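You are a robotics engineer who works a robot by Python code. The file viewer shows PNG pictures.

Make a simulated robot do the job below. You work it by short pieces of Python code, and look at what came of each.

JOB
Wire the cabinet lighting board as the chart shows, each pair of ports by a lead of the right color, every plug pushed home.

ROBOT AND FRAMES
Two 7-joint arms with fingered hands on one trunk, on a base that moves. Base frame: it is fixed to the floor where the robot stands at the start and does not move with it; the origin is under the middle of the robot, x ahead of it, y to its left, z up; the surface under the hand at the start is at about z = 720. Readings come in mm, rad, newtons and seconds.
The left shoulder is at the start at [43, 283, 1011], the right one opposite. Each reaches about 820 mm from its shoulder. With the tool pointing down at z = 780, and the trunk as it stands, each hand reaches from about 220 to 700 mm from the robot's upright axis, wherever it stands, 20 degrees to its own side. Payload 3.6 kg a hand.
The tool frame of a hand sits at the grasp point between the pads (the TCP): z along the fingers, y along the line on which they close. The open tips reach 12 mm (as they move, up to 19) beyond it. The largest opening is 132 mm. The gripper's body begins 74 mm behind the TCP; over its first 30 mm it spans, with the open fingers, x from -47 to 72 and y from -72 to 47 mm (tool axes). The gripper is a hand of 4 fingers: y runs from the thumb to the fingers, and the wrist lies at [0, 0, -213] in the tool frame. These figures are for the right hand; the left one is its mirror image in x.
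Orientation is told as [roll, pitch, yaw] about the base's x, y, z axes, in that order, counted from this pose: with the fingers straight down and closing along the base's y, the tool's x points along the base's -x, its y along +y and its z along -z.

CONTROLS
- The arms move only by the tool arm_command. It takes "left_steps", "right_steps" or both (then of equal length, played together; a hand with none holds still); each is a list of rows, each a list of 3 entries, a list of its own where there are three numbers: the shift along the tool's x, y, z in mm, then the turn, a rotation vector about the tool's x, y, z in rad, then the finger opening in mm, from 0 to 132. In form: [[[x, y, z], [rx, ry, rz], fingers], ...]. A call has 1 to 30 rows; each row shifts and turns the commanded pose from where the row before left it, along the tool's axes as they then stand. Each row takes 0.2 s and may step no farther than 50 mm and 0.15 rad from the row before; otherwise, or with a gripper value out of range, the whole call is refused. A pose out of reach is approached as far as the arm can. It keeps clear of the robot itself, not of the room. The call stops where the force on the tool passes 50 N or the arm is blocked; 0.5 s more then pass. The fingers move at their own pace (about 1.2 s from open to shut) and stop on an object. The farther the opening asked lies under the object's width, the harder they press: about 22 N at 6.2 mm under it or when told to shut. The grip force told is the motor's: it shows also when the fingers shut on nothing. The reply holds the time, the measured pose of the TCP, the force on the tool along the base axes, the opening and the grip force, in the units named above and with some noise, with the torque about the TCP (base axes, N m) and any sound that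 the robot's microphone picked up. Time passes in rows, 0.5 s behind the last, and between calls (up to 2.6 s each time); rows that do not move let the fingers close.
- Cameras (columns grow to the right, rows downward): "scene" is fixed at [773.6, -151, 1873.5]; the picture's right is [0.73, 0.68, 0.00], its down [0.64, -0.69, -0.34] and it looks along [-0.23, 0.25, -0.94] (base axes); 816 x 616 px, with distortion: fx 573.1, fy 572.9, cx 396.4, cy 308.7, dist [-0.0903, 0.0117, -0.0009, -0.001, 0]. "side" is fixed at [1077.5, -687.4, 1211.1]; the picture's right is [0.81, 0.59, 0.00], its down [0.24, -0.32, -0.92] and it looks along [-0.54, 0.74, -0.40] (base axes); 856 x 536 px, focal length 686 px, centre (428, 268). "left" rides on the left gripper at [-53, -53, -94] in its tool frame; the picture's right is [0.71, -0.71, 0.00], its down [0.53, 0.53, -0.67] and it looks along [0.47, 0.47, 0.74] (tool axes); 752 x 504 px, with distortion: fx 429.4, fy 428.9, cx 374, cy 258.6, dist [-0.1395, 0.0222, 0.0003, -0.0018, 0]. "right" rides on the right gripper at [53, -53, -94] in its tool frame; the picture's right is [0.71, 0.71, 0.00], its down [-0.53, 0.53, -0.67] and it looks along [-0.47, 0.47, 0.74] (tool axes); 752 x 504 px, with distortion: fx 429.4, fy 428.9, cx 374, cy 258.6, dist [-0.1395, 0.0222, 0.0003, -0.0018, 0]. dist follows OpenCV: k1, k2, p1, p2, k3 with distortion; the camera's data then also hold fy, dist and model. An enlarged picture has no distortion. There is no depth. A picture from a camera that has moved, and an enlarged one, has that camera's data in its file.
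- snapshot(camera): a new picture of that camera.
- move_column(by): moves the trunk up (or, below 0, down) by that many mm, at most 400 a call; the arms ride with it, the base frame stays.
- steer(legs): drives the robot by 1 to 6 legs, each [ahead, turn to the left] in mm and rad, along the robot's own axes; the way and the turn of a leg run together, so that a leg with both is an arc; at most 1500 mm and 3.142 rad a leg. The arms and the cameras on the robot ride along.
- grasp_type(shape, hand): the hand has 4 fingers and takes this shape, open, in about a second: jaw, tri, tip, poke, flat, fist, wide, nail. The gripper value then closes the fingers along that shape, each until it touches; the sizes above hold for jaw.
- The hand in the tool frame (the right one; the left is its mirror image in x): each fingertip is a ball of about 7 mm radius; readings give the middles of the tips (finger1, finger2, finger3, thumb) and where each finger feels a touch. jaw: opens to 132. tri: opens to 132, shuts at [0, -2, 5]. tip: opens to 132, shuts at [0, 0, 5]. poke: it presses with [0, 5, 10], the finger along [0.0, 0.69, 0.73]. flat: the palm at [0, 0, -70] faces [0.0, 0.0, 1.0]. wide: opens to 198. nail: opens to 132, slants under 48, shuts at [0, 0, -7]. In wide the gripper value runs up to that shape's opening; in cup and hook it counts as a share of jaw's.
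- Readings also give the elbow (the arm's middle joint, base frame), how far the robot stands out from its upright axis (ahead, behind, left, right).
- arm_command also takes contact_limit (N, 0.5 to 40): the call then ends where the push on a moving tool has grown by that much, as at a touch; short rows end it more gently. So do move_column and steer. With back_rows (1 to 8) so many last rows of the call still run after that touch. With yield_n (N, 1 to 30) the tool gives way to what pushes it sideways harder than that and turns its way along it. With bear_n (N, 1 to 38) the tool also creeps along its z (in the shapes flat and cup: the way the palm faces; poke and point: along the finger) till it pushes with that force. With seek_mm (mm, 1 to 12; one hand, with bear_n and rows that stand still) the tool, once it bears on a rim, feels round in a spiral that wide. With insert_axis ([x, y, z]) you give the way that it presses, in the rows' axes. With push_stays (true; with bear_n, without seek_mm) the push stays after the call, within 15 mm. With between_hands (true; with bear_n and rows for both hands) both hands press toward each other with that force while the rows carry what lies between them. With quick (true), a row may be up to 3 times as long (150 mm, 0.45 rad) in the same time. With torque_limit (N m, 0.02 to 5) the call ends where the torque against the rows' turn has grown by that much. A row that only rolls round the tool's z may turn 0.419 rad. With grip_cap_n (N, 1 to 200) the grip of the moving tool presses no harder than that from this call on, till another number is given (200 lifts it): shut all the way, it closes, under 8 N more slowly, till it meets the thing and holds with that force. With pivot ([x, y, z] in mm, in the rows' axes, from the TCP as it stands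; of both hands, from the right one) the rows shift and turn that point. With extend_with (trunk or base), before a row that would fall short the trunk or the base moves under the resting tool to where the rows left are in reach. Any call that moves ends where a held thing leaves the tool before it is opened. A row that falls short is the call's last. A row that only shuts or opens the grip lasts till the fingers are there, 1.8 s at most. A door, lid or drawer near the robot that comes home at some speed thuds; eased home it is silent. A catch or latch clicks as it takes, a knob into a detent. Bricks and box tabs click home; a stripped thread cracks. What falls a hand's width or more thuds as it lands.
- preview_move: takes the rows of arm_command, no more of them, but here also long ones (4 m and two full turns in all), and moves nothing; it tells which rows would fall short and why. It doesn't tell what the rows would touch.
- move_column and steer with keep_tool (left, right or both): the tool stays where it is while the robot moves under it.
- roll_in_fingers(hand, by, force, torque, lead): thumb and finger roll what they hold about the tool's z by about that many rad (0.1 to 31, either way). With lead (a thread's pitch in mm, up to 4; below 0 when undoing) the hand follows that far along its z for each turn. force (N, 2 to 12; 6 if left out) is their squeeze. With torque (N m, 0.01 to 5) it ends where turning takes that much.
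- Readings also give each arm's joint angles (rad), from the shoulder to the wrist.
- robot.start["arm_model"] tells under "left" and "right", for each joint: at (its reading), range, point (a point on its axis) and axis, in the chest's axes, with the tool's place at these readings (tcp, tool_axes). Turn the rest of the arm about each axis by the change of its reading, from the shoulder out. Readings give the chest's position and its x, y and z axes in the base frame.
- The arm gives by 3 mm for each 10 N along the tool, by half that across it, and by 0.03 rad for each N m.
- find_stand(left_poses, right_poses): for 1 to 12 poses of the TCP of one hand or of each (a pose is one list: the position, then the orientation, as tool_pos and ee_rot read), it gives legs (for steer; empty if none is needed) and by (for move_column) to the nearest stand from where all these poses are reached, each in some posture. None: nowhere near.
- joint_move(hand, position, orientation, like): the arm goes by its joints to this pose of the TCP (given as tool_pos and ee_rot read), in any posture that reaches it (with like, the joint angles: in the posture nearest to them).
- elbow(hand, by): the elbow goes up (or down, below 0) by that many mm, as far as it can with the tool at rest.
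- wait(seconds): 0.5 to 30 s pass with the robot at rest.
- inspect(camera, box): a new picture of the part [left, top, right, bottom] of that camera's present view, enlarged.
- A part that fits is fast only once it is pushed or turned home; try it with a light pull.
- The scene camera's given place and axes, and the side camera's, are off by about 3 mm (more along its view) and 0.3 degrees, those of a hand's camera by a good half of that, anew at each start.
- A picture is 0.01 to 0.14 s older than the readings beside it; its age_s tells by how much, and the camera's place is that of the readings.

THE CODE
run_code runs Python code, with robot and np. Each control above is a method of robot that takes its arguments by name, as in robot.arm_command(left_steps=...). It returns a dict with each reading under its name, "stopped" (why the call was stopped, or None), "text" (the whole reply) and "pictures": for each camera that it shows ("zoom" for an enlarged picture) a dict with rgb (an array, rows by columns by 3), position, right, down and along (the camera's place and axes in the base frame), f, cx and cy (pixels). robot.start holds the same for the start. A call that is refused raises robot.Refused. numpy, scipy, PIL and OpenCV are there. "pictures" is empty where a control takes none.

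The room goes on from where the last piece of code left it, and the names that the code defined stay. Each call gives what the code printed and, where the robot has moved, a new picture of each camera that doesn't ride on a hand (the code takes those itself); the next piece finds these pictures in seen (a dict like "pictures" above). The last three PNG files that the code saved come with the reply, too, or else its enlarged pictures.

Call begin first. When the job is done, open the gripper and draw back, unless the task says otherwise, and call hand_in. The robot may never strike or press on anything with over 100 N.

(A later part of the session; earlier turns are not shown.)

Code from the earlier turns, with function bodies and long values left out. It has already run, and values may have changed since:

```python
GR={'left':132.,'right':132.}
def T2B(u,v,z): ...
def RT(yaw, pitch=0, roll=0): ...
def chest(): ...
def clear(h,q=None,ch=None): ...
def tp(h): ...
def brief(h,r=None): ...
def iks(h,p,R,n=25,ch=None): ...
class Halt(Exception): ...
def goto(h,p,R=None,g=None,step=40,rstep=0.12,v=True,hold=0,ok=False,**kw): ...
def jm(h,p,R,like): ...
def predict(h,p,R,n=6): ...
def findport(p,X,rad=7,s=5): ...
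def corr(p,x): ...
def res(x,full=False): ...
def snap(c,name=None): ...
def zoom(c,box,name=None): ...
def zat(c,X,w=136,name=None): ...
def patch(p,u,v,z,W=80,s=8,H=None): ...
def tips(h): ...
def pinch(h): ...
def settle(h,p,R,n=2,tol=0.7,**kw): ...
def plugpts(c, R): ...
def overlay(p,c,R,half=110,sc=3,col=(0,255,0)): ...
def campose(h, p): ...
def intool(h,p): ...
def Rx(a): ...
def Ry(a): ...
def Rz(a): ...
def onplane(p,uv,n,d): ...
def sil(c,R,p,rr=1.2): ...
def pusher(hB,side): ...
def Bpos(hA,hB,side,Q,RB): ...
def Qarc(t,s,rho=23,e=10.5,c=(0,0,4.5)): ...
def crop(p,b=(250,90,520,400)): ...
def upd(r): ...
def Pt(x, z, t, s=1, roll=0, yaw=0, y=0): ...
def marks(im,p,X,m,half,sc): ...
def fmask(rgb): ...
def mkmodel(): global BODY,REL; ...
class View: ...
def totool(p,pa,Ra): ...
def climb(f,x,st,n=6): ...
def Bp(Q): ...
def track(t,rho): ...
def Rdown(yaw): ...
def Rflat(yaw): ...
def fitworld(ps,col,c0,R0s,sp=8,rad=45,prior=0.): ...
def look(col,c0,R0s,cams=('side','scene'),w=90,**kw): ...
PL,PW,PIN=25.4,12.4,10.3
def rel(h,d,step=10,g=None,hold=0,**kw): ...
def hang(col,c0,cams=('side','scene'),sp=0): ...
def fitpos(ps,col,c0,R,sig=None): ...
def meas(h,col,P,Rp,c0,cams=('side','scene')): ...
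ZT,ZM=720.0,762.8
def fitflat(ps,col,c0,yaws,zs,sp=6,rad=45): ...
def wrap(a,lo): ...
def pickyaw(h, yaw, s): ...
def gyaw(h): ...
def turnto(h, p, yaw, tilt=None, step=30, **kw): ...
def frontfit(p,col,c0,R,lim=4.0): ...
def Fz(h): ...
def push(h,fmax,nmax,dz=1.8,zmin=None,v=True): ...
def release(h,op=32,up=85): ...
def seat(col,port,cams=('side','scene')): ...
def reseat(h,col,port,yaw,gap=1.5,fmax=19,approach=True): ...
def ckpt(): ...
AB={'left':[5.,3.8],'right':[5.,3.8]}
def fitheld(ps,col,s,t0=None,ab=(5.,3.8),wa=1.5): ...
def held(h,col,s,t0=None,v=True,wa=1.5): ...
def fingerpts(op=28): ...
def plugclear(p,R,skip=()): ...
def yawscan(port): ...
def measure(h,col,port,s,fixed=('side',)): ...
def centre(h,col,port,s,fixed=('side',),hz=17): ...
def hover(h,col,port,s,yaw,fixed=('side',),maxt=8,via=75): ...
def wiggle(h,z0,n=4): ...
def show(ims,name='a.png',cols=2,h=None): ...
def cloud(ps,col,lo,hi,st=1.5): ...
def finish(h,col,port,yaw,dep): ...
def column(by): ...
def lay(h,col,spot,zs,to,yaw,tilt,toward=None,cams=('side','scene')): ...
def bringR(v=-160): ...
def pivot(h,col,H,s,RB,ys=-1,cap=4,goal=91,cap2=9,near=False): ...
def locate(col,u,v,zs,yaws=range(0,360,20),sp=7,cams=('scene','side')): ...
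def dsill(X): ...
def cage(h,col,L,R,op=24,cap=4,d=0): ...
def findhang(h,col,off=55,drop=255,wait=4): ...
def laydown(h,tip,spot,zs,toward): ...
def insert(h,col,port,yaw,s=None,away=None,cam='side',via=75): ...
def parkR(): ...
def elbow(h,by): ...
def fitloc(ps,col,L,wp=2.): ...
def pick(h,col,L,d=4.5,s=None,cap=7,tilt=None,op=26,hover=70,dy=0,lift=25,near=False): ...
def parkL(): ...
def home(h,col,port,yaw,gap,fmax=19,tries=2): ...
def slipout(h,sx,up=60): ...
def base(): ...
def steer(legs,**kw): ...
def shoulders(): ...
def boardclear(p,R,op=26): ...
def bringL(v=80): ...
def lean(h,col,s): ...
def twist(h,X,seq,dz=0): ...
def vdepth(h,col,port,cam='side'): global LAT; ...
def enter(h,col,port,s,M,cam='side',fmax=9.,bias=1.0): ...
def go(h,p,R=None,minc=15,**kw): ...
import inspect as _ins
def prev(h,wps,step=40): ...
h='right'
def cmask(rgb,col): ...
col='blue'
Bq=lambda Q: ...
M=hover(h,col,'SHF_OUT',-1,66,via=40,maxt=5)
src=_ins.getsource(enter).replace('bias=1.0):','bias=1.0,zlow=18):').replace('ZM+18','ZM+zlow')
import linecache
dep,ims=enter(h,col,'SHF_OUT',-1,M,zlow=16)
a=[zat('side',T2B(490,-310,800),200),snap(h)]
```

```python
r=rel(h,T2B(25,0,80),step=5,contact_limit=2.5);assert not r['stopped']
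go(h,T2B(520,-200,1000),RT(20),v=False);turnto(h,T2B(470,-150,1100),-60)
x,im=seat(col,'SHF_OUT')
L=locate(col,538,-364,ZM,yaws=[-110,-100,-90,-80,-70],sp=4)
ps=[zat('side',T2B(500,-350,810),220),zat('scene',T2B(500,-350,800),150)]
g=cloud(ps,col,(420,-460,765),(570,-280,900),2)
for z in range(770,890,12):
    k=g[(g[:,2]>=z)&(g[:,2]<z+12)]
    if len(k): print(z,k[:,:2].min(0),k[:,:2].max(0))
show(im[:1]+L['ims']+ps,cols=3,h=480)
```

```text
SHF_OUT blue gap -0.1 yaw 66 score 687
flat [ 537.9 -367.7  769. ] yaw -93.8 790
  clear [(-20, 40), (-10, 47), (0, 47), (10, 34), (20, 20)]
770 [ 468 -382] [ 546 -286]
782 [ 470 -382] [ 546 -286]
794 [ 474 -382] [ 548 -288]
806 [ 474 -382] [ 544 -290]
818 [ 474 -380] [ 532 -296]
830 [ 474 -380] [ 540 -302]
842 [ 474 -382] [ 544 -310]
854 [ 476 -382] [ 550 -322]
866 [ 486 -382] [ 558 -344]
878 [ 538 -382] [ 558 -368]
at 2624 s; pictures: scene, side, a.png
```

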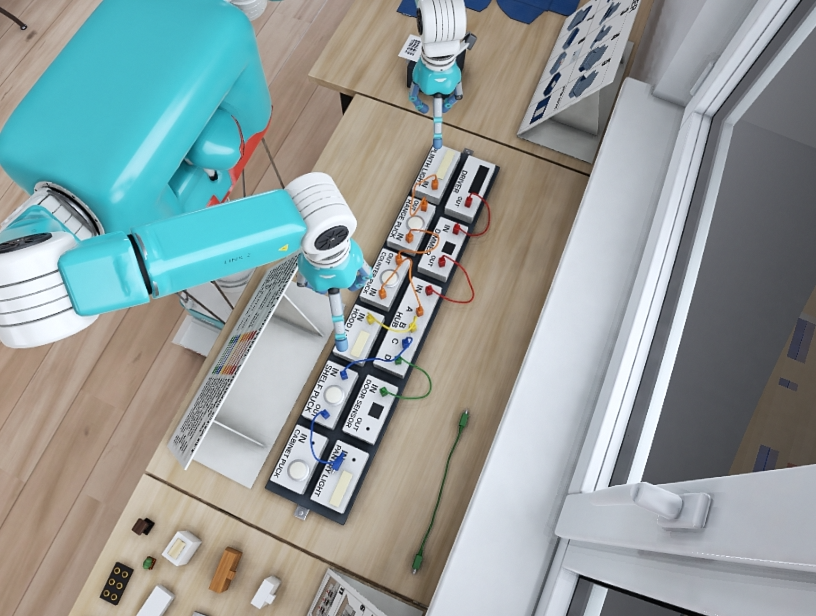

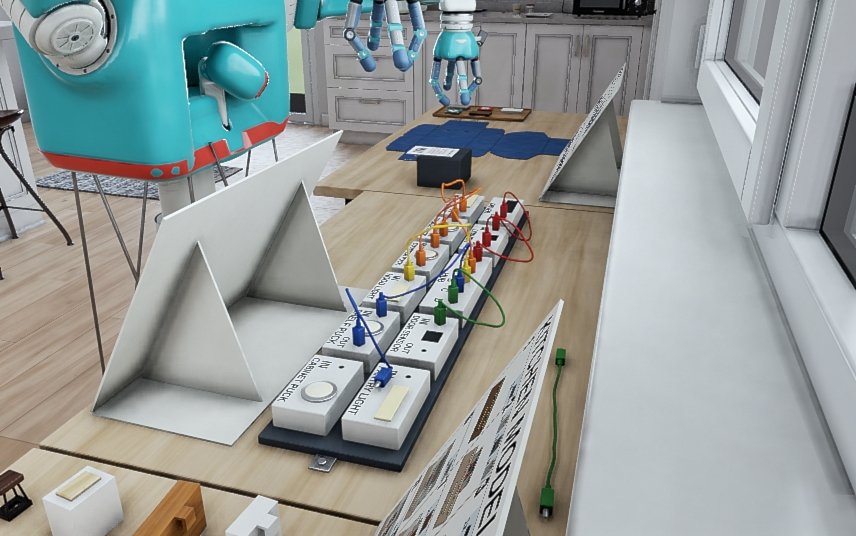

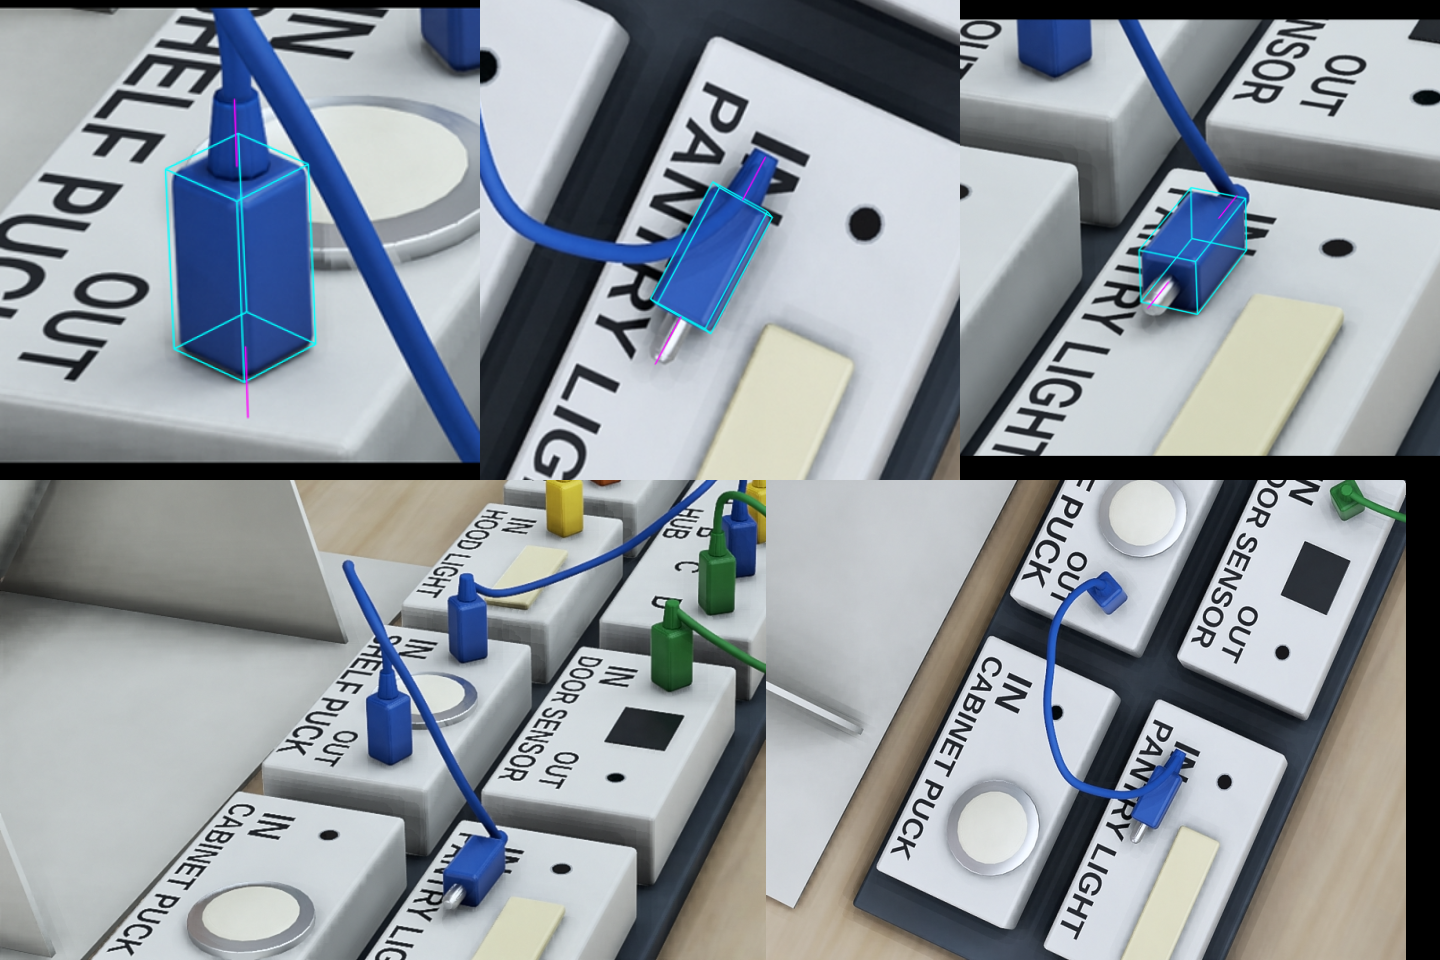

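```python
GR[h]=24
go(h,T2B(535,-380,1030),RT(-95),v=False)
go(h,T2B(548,-440,900),RT(-106),step=25)
go(h,T2B(548,-440,800),RT(-106),step=10,contact_limit=3)
a=[zat('side',T2B(520,-370,820),240),snap(h)]
go(h,T2B(541,-395,798),RT(-104),step=4,contact_limit=3)
show(a+[zat('side',T2B(520,-370,820),240),snap(h)],h=500)
```

```text
r [ 549.  -440.1  899.7] rpy [  -0.2    0.5 -105.6] F [-0.6  0.4 -0.2] op 23.2 gf 0.0 clr 120 181 q [ 1.8  1.2 -2.2  1.4  2.1 -1.   0.5]  
r [ 546.9 -439.4  798.7] rpy [   0.1   -0.1 -106.2] F [ 0.9 -1.  -0.2] op 23.2 gf 0.2 clr 83 182 q [ 1.5  1.1 -2.1  1.3  2.  -0.9  0.6]  
r [ 540.5 -396.4  797.4] rpy [   0.1   -0.1 -104.2] F [-0.3 -0.6  0.6] op 23.2 gf 0.0 clr 86 188 q [ 1.6  1.1 -2.1  1.4  2.  -0.9  0.7]
at 2635 s; pictures: scene, side, a.png
```

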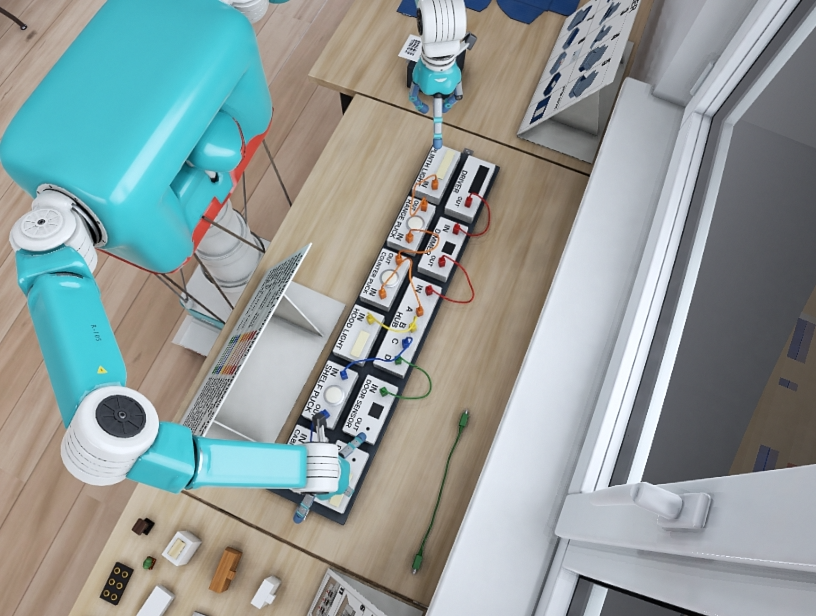

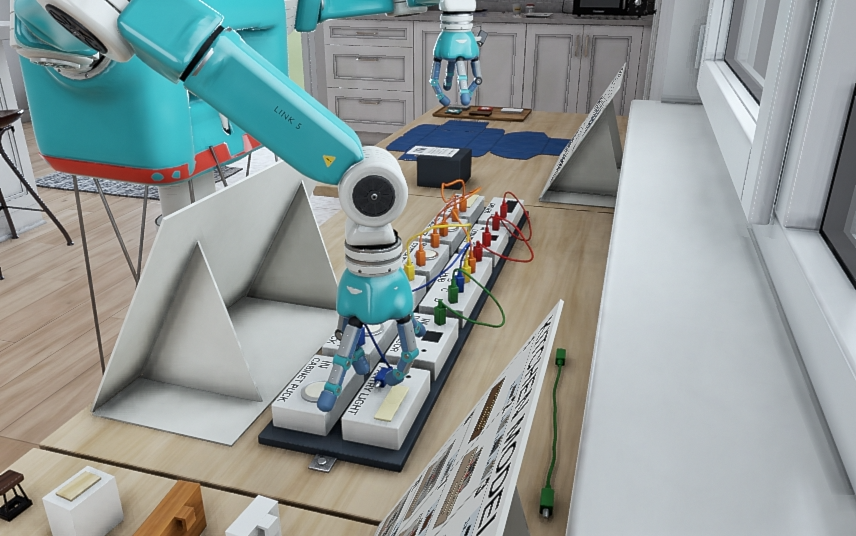

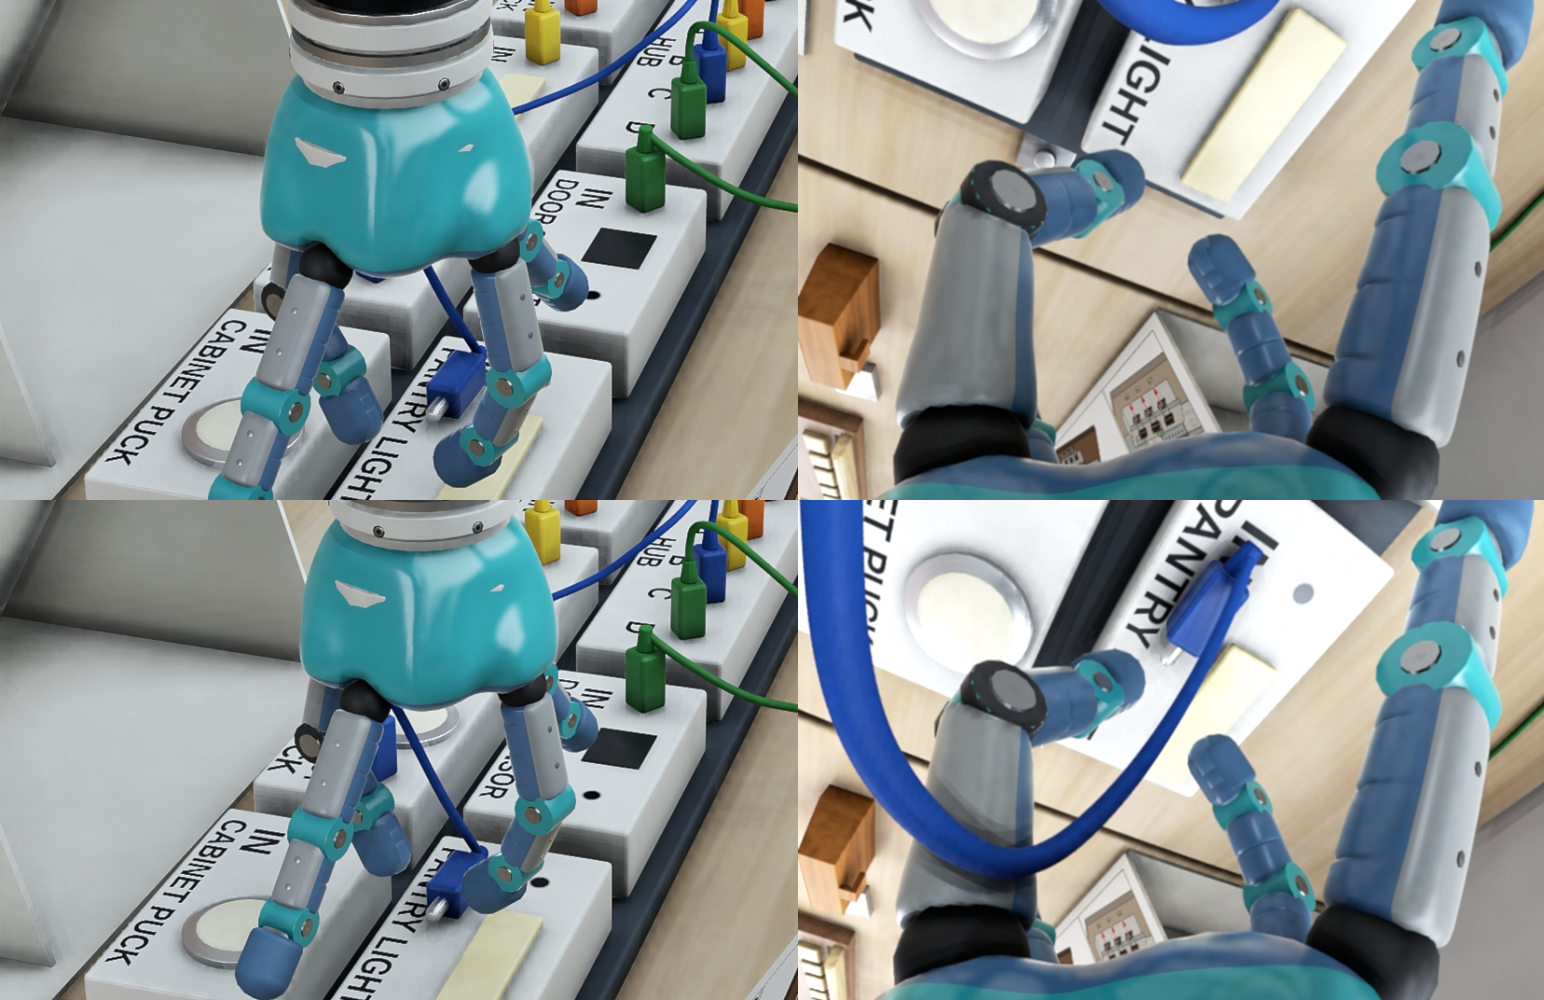

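```python
go(h,T2B(538.5,-363,797),RT(-100),step=3,contact_limit=3,hold=2)
p=snap(h);L2=fitloc([p],col,L,1.5)
show([zat('side',T2B(520,-360,810),200),p]+L2['ims'],h=500)
```

```text
r [ 539.5 -362.8  797.5] rpy [  -0.1   -0.3 -100.2] F [ 0.3 -0.4 -0.1] op 23.2 gf 0.0 clr 88 190 q [ 1.6  1.  -2.1  1.5  2.  -0.9  0.7]  
  loc [ 538.  -369.7  769. ] yaw -93.4 356
at 2638 s; pictures: scene, side, a.png
```

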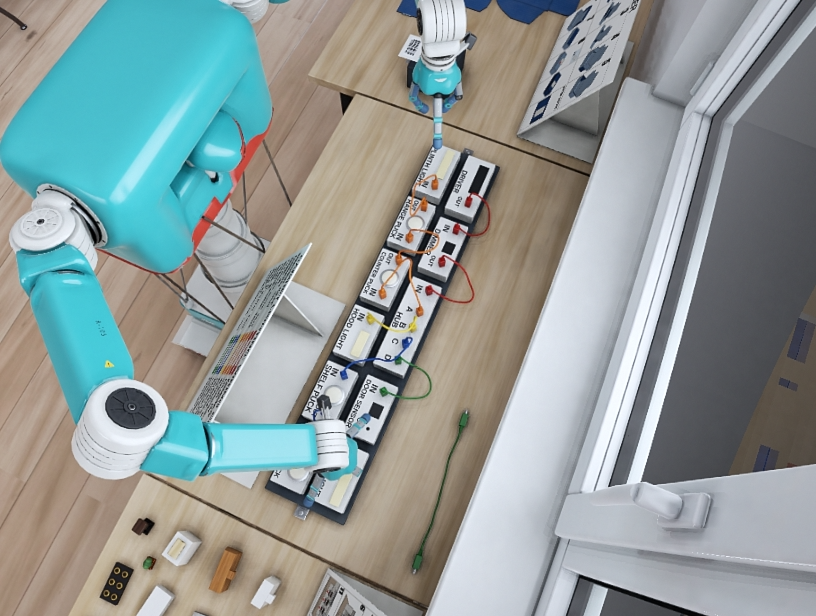

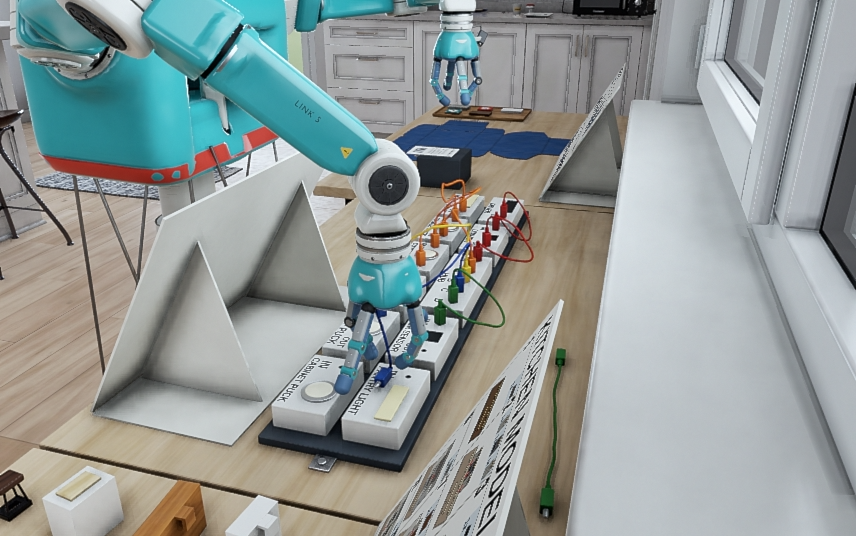

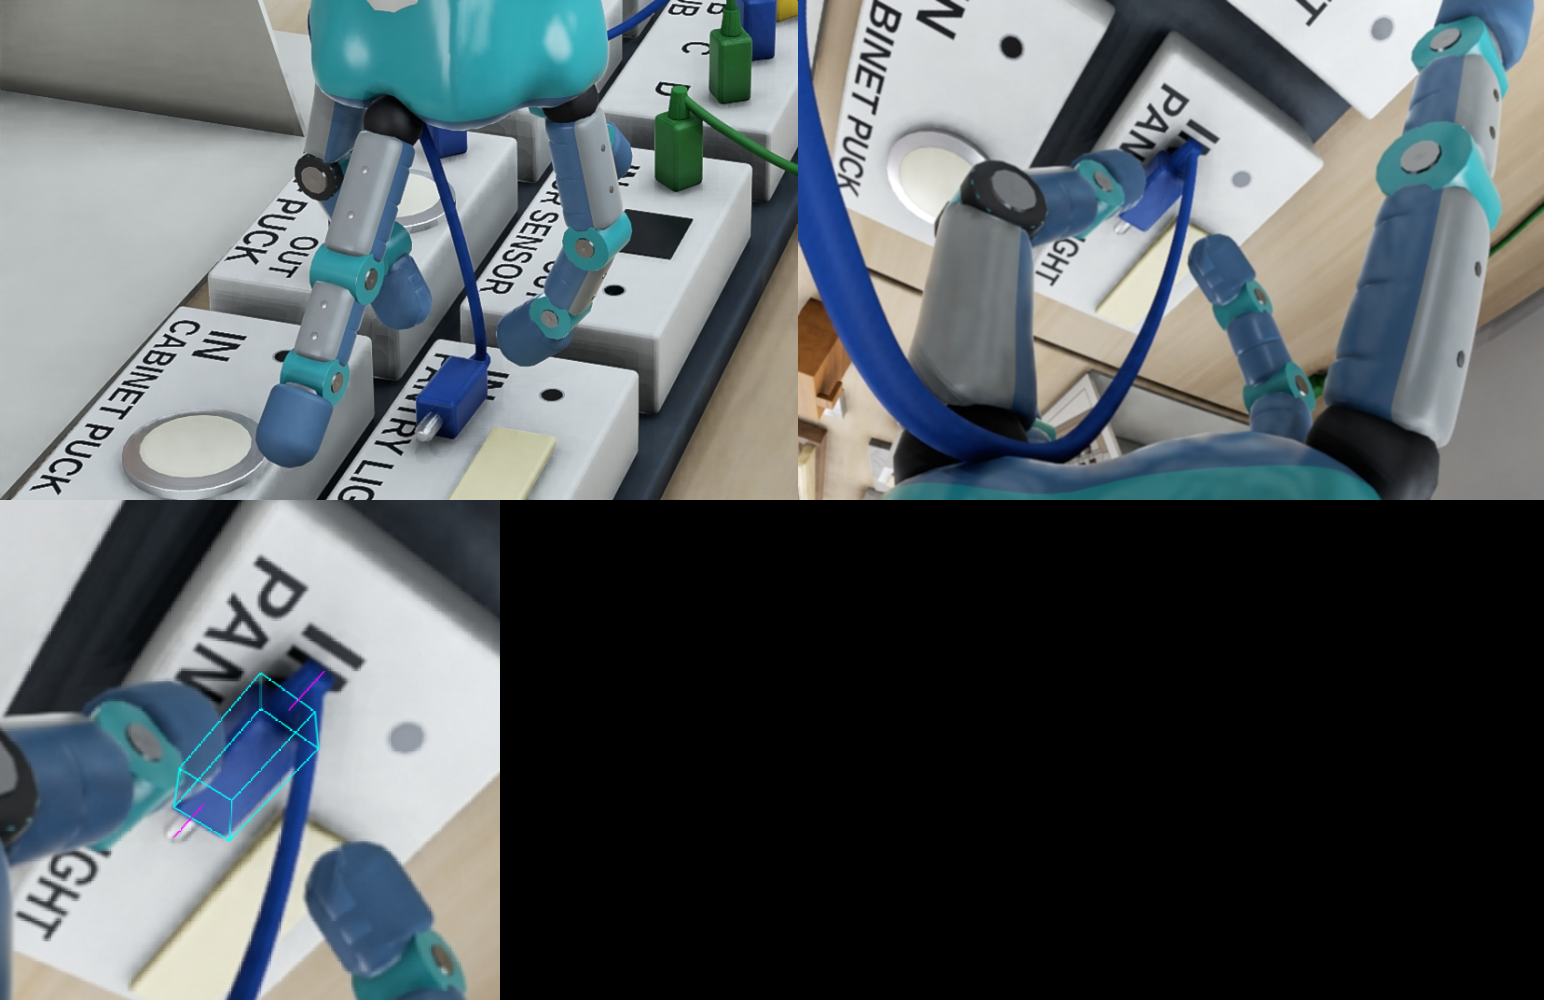

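```python
H=pick(h,col,L,d=6,op=22,dy=-5,near=True);brief(h)
show(H['ims']+[snap(h),zat('side',T2B(520,-350,810),200)],h=480)
```

```text
clearance to plugs 43
  loc [ 537.9 -368.7  769. ] yaw -93.6 375
  loc [ 539.1 -367.7  769. ] yaw -94.0 401
  touch at 11.5 held [ 5.   1.7  3.7  0.8 -2.5 -1.8] tip [-27.8   1.5   4. ] 304 op 5.7
r [ 541.3 -362.5  800.9] rpy [ -0.3   0.  -98.4] F [-0.7  0.1  0.1] op 5.7 gf 7.2 clr 89 188 q [ 1.6  1.  -2.1  1.4  2.  -0.9  0.7]
at 2646 s; pictures: scene, side, a.png
```

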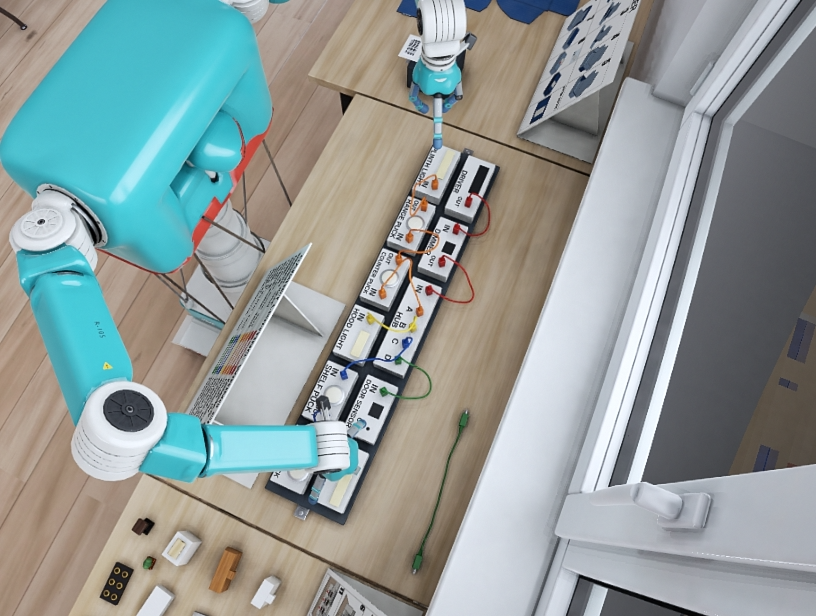

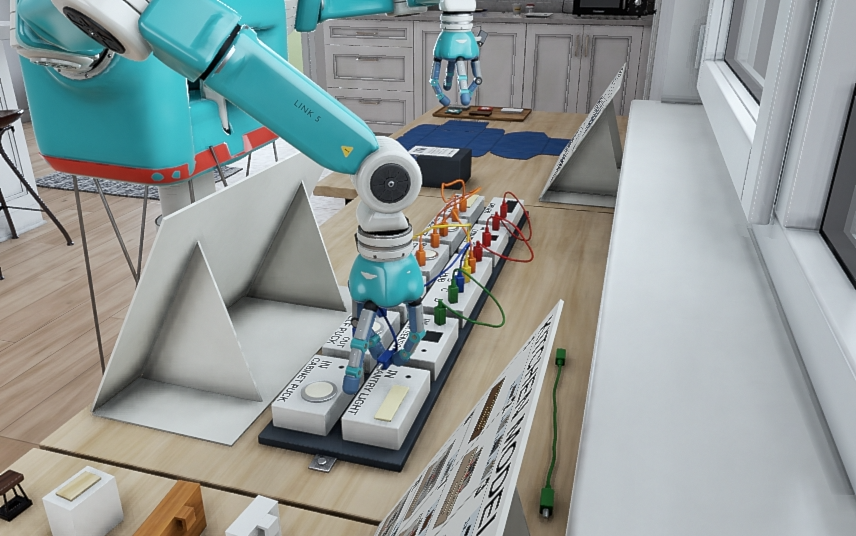

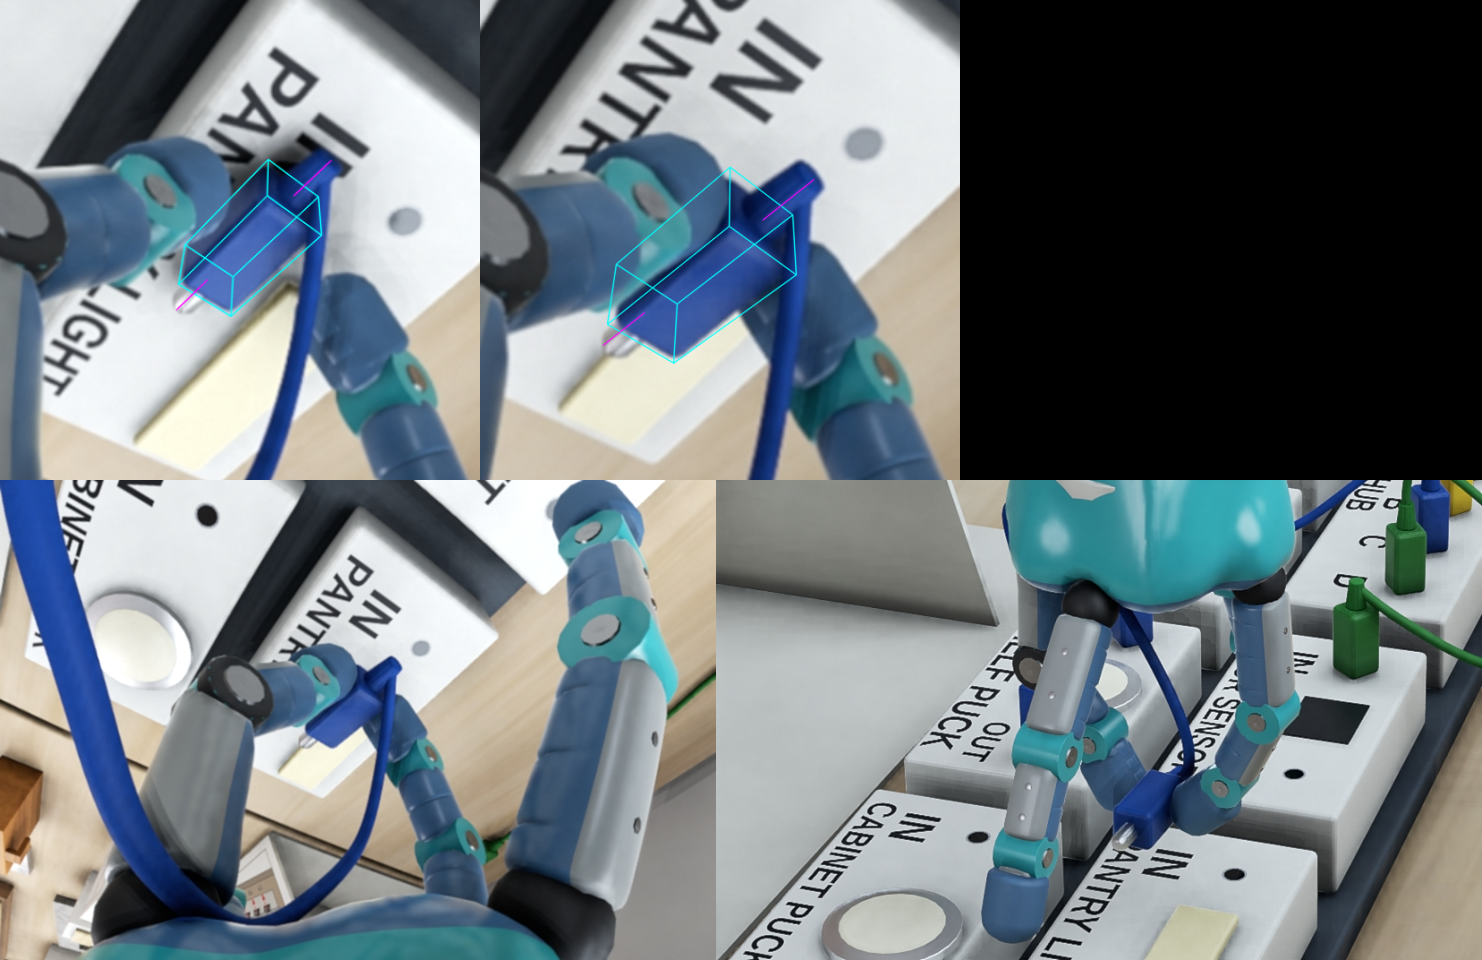

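```python
go(h,T2B(548,-345,870),RT(-80),step=8,rstep=0.07,v=False)
go(h,T2B(550,-270,900),RT(-20),step=8,rstep=0.07,v=False)
go(h,T2B(530,-215,905),RT(10)@Rx(-20),step=8,rstep=0.07,v=False)
go(h,T2B(517,-182,900),RT(20)@Rx(-40),step=6,rstep=0.07)
H=held(h,col,-1,0)
show(H['ims']+[snap(h),zat('side',T2B(510,-250,840),260)],h=480)
```

```text
r [ 517.4 -183.3  899.5] rpy [40.   0.2 19.7] F [-0.3 -0.1 -0.1] op 5.8 gf 7.3 clr 89 186 q [ 1.4  1.  -1.5  1.4  2.4 -1.1 -1.5]  
held [ 4.7  1.7  3.   0.4 -4.3 -3.3] tip [-27.5   1.8   3.6] 303 op 5.8
at 2655 s; pictures: scene, side, a.png
```

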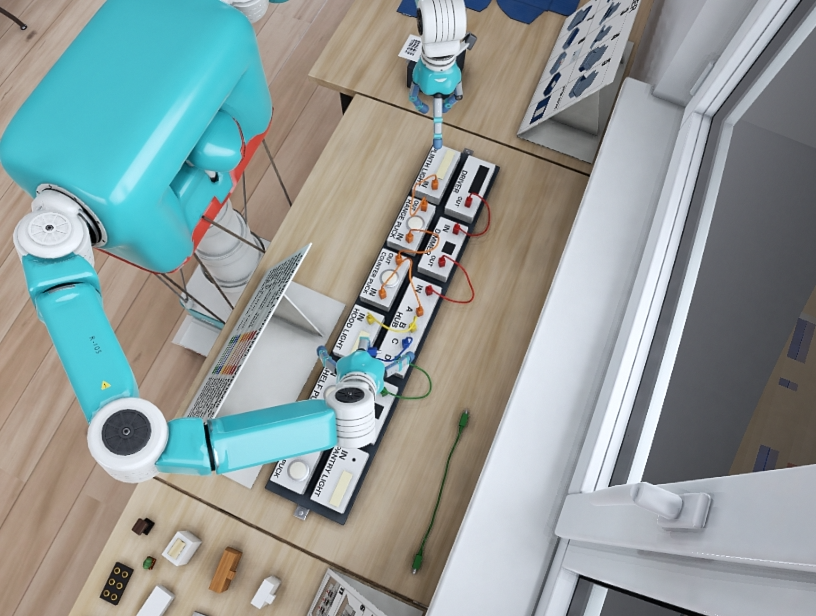

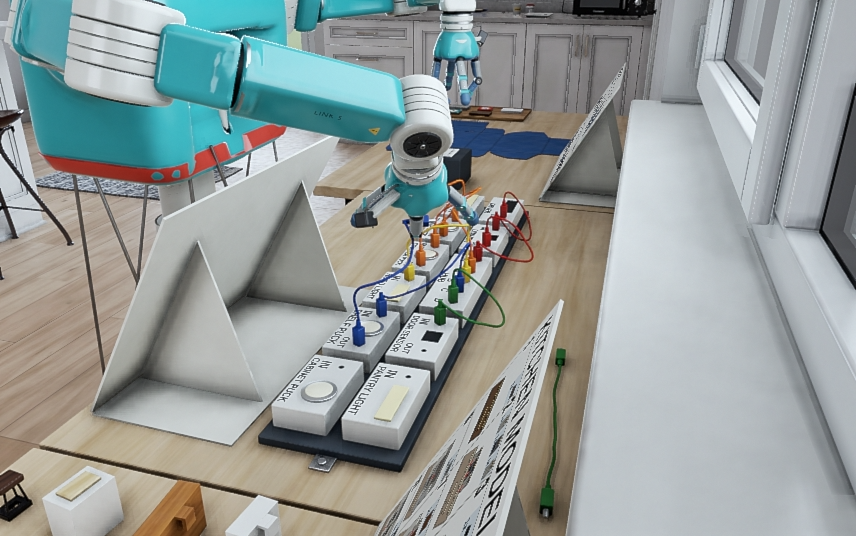

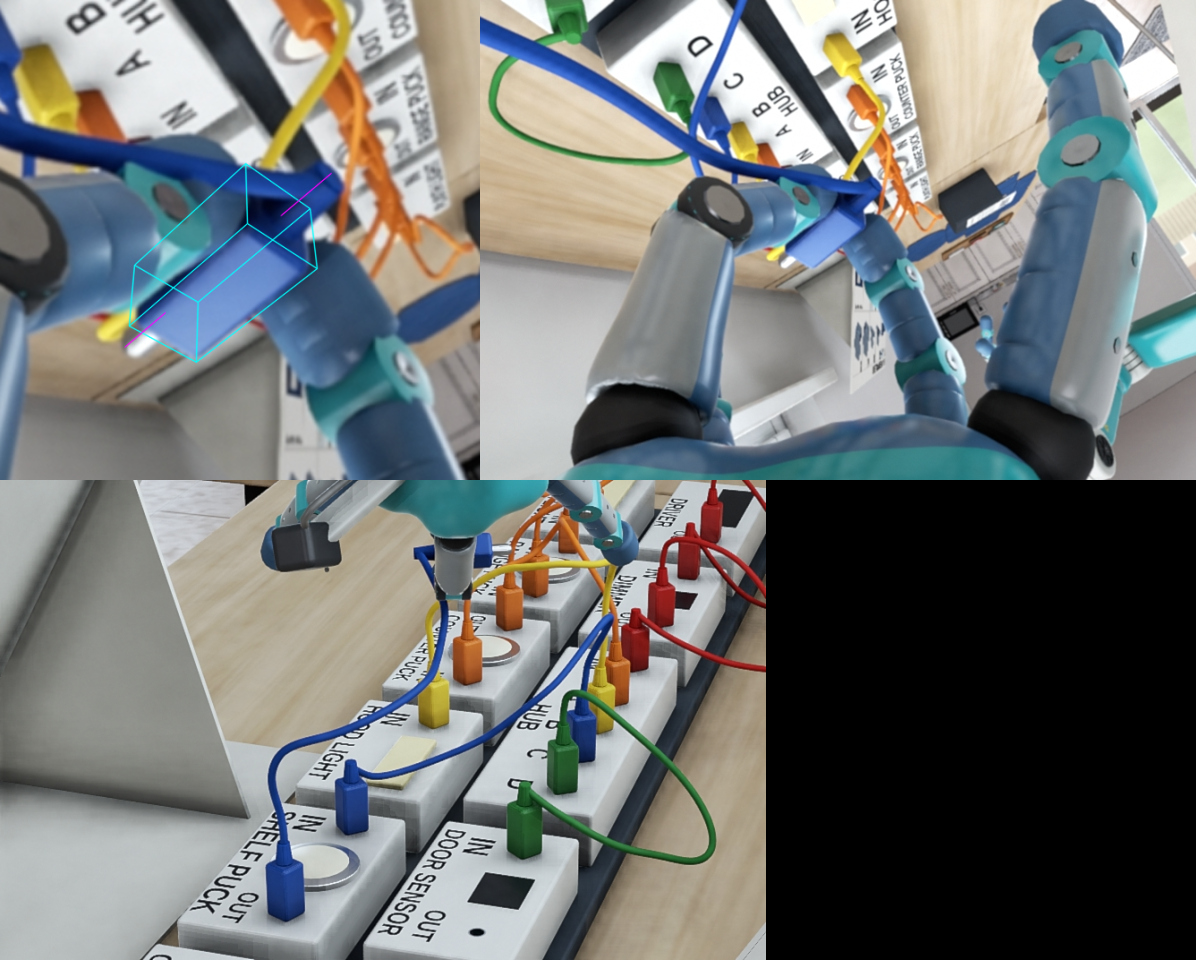

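```python
src=_ins.getsource(pivot).replace('H=held(h,col,s,None,v=False)','H=held(h,col,s,min(max(t,tc-18)+8,90),v=False)').replace('H=held(h,col,s);','H=held(h,col,s,88);')
linecache.cache['pivot2']=(len(src),None,src.splitlines(True),'pivot2');exec(compile(src,'pivot2','exec'),globals())
AB[h]=[5.5,2.3];GR['left']=20
turnto('left',T2B(490,90,985),110);go('left',T2B(495,-10,955),RT(110),step=25)
H=held(h,col,-1,0)
H=pivot(h,col,H,-1,RT(110),ys=1);brief('left');brief(h)
parkL()
show(H['seq'],cols=5,h=330)
```

```text
l [493.9  -9.9 954.3] rpy [  0.2   0.  109.6] F [-0.3 -0.4 -0.3] op 19.2 gf 0.1 clr 85 238 q [ 1.6  0.3 -1.2  1.4 -1.6  1.7  1.7]  
held [ 4.9  1.9  3.2  0.6 -4.8 -3.3] tip [-27.7   1.9   4. ] 303 op 5.8
  pivot 6:4(1N) 23:8(1N) 40:23(2N) 57:56(1N) 74:73(1N) 84:90(1N)
held [ 6.5  4.4 94.8  0.1 -0.2 -0.2] tip [ 6.9  0.1 29.6] 266 op 4.6
l [491.4 -39.  914.8] rpy [  0.1   0.  110.1] F [0.5 0.6 0.2] op 19.2 gf 0.0 clr 74 235 q [ 1.5  0.2 -1.2  1.3 -1.7  1.6  1.7]  
r [ 517.1 -181.7  898.8] rpy [40.   0.3 20.3] F [-0.1 -0.5  0.3] op 4.6 gf 9.1 clr 89 186 q [ 1.4  1.  -1.5  1.4  2.4 -1.1 -1.5]
at 2679 s; pictures: scene, side, a.png
```

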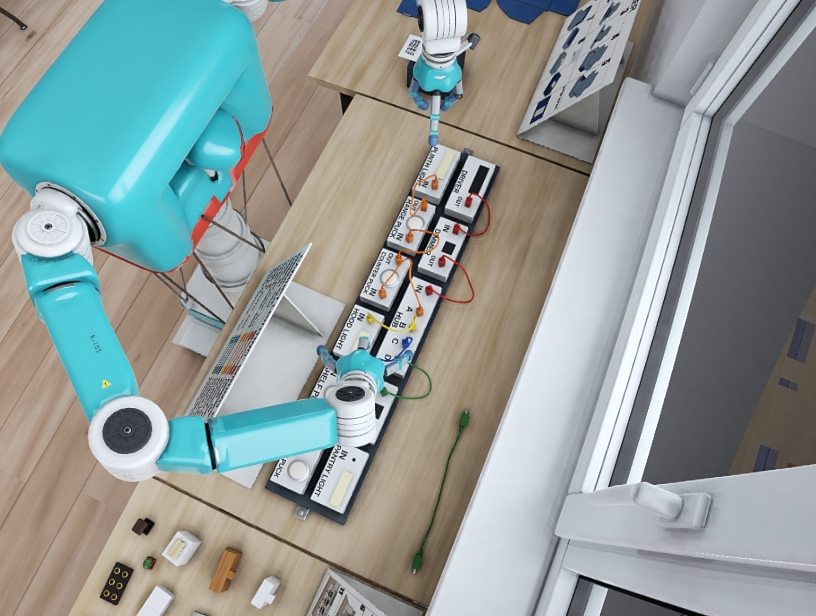

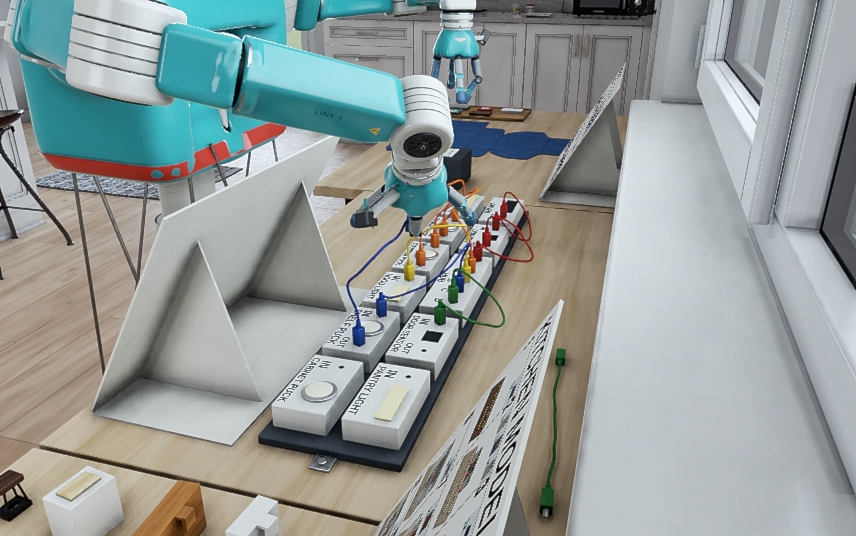

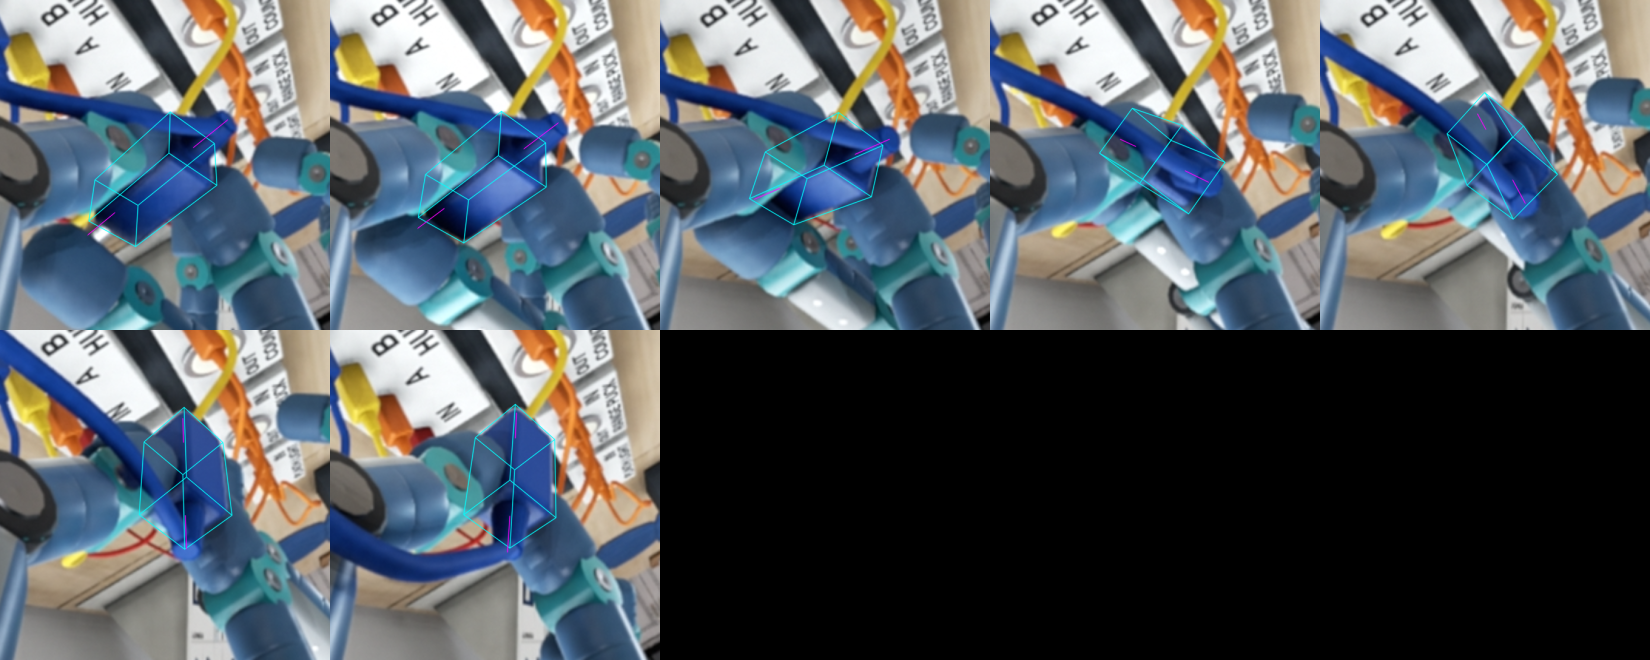

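```python
yawscan('CAB_IN')
go(h,T2B(510,-260,900),RT(0)@Rx(-12),step=8,rstep=0.07,v=False)
go(h,T2B(505,-345,880),RT(-40),step=8,rstep=0.07,v=False)
go(h,T2B(485,-355,840),RT(-45),step=6,rstep=0.07)
H=held(h,col,-1,90);print(clear(h))
show(H['ims']+[snap(h),zat('side',T2B(480,-330,820),220)],h=480)
```

```text
CAB_IN -90:-7 -80:-2 -70:6 -60:16 -50:25 -40:21 -30:14 -20:8 -10:3 0:1 10:3 20:8 30:14 40:21 50:25 60:16 70:6 80:-2
r [ 484.8 -355.   841.4] rpy [  0.1   0.2 -45.1] F [-0.7  0.4 -0.2] op 4.6 gf 8.7 clr 25 243 q [ 1.7  1.2 -2.   1.8  1.8 -1.  -0. ]  
held [ 6.   4.2 94.7  0.  -2.5 -0.7] tip [ 6.5  0.  29.1] 240 op 4.6
{'upper': (182, 496), 'fore': (84, 262), 'hand': (73, 243), 'cam': (25, 355)}
at 2687 s; pictures: scene, side, a.png
```

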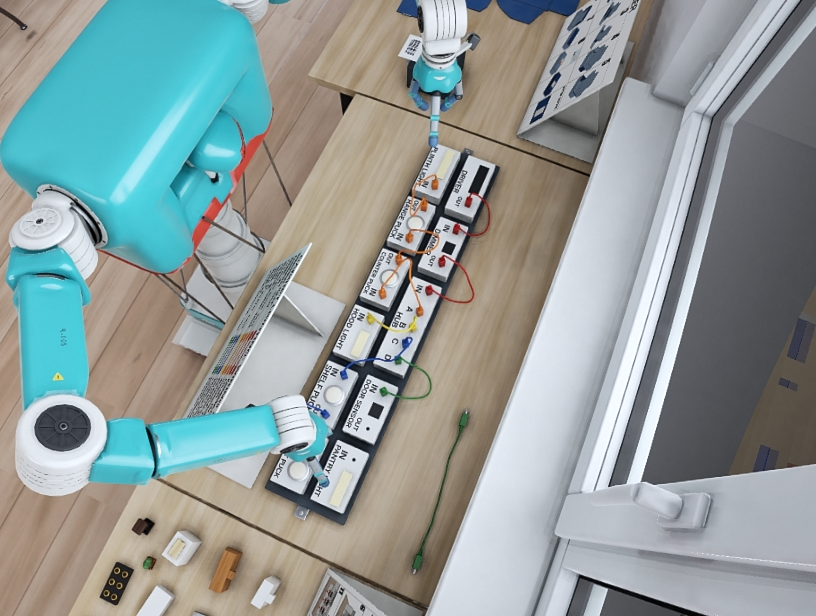

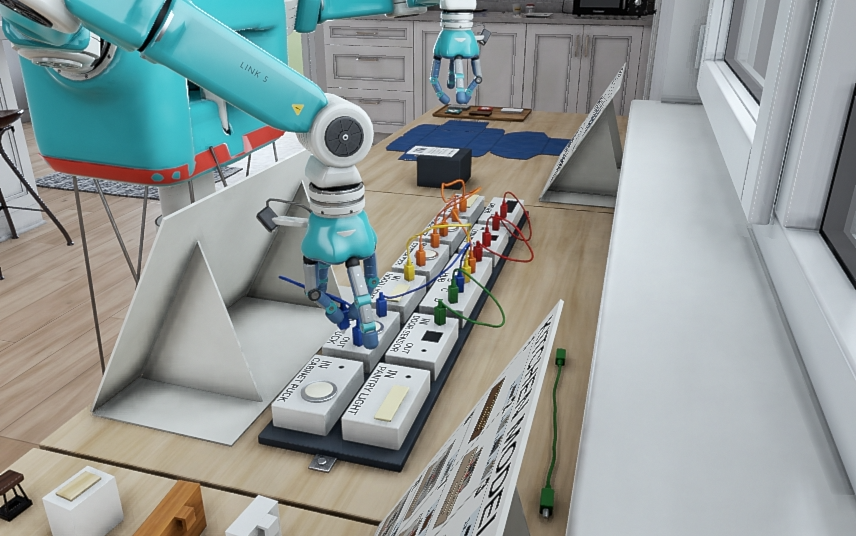

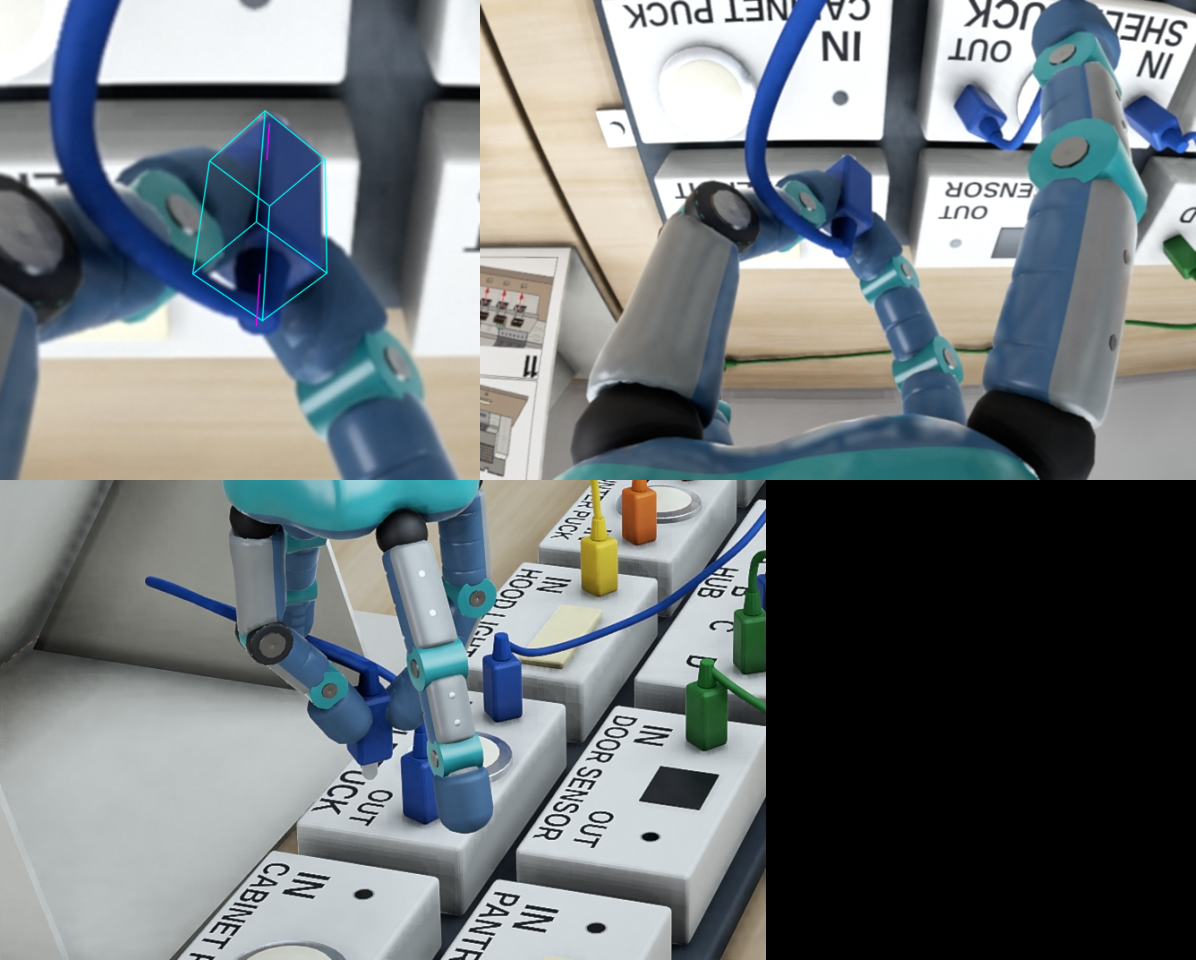

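```python
M=hover(h,col,'CAB_IN',-1,-45,via=30,maxt=4);brief(h)
show(M['ims']+[zat('side',T2B(470,-340,800),200),snap(h)],cols=2,h=500)
```

```text
e [ 1.5  0.5 16.1] | pose [ 0.6 -0.2 18.5] hand -0.8 side [ 1.2 -2.5] 0.86 0.00 | [ 7.6  3.5 94.3] ax [-0.  0.]
  e [ 0.1 -0.4 16.2] | pose [-0.1 -1.  19.1] hand -0.9 side [ 0.5 -2.8] 0.85 0.00 | [ 7.6  3.5 94.5] ax [-0.  0.]
r [ 480.1 -355.9  813.2] rpy [  0.1  -4.1 -45.1] F [-0.4 -0.6 -0.1] op 4.6 gf 9.0 clr 32 253 q [ 1.6  1.2 -2.1  1.8  1.6 -0.9  0.1]
at 2689 s; pictures: scene, side, a.png
```

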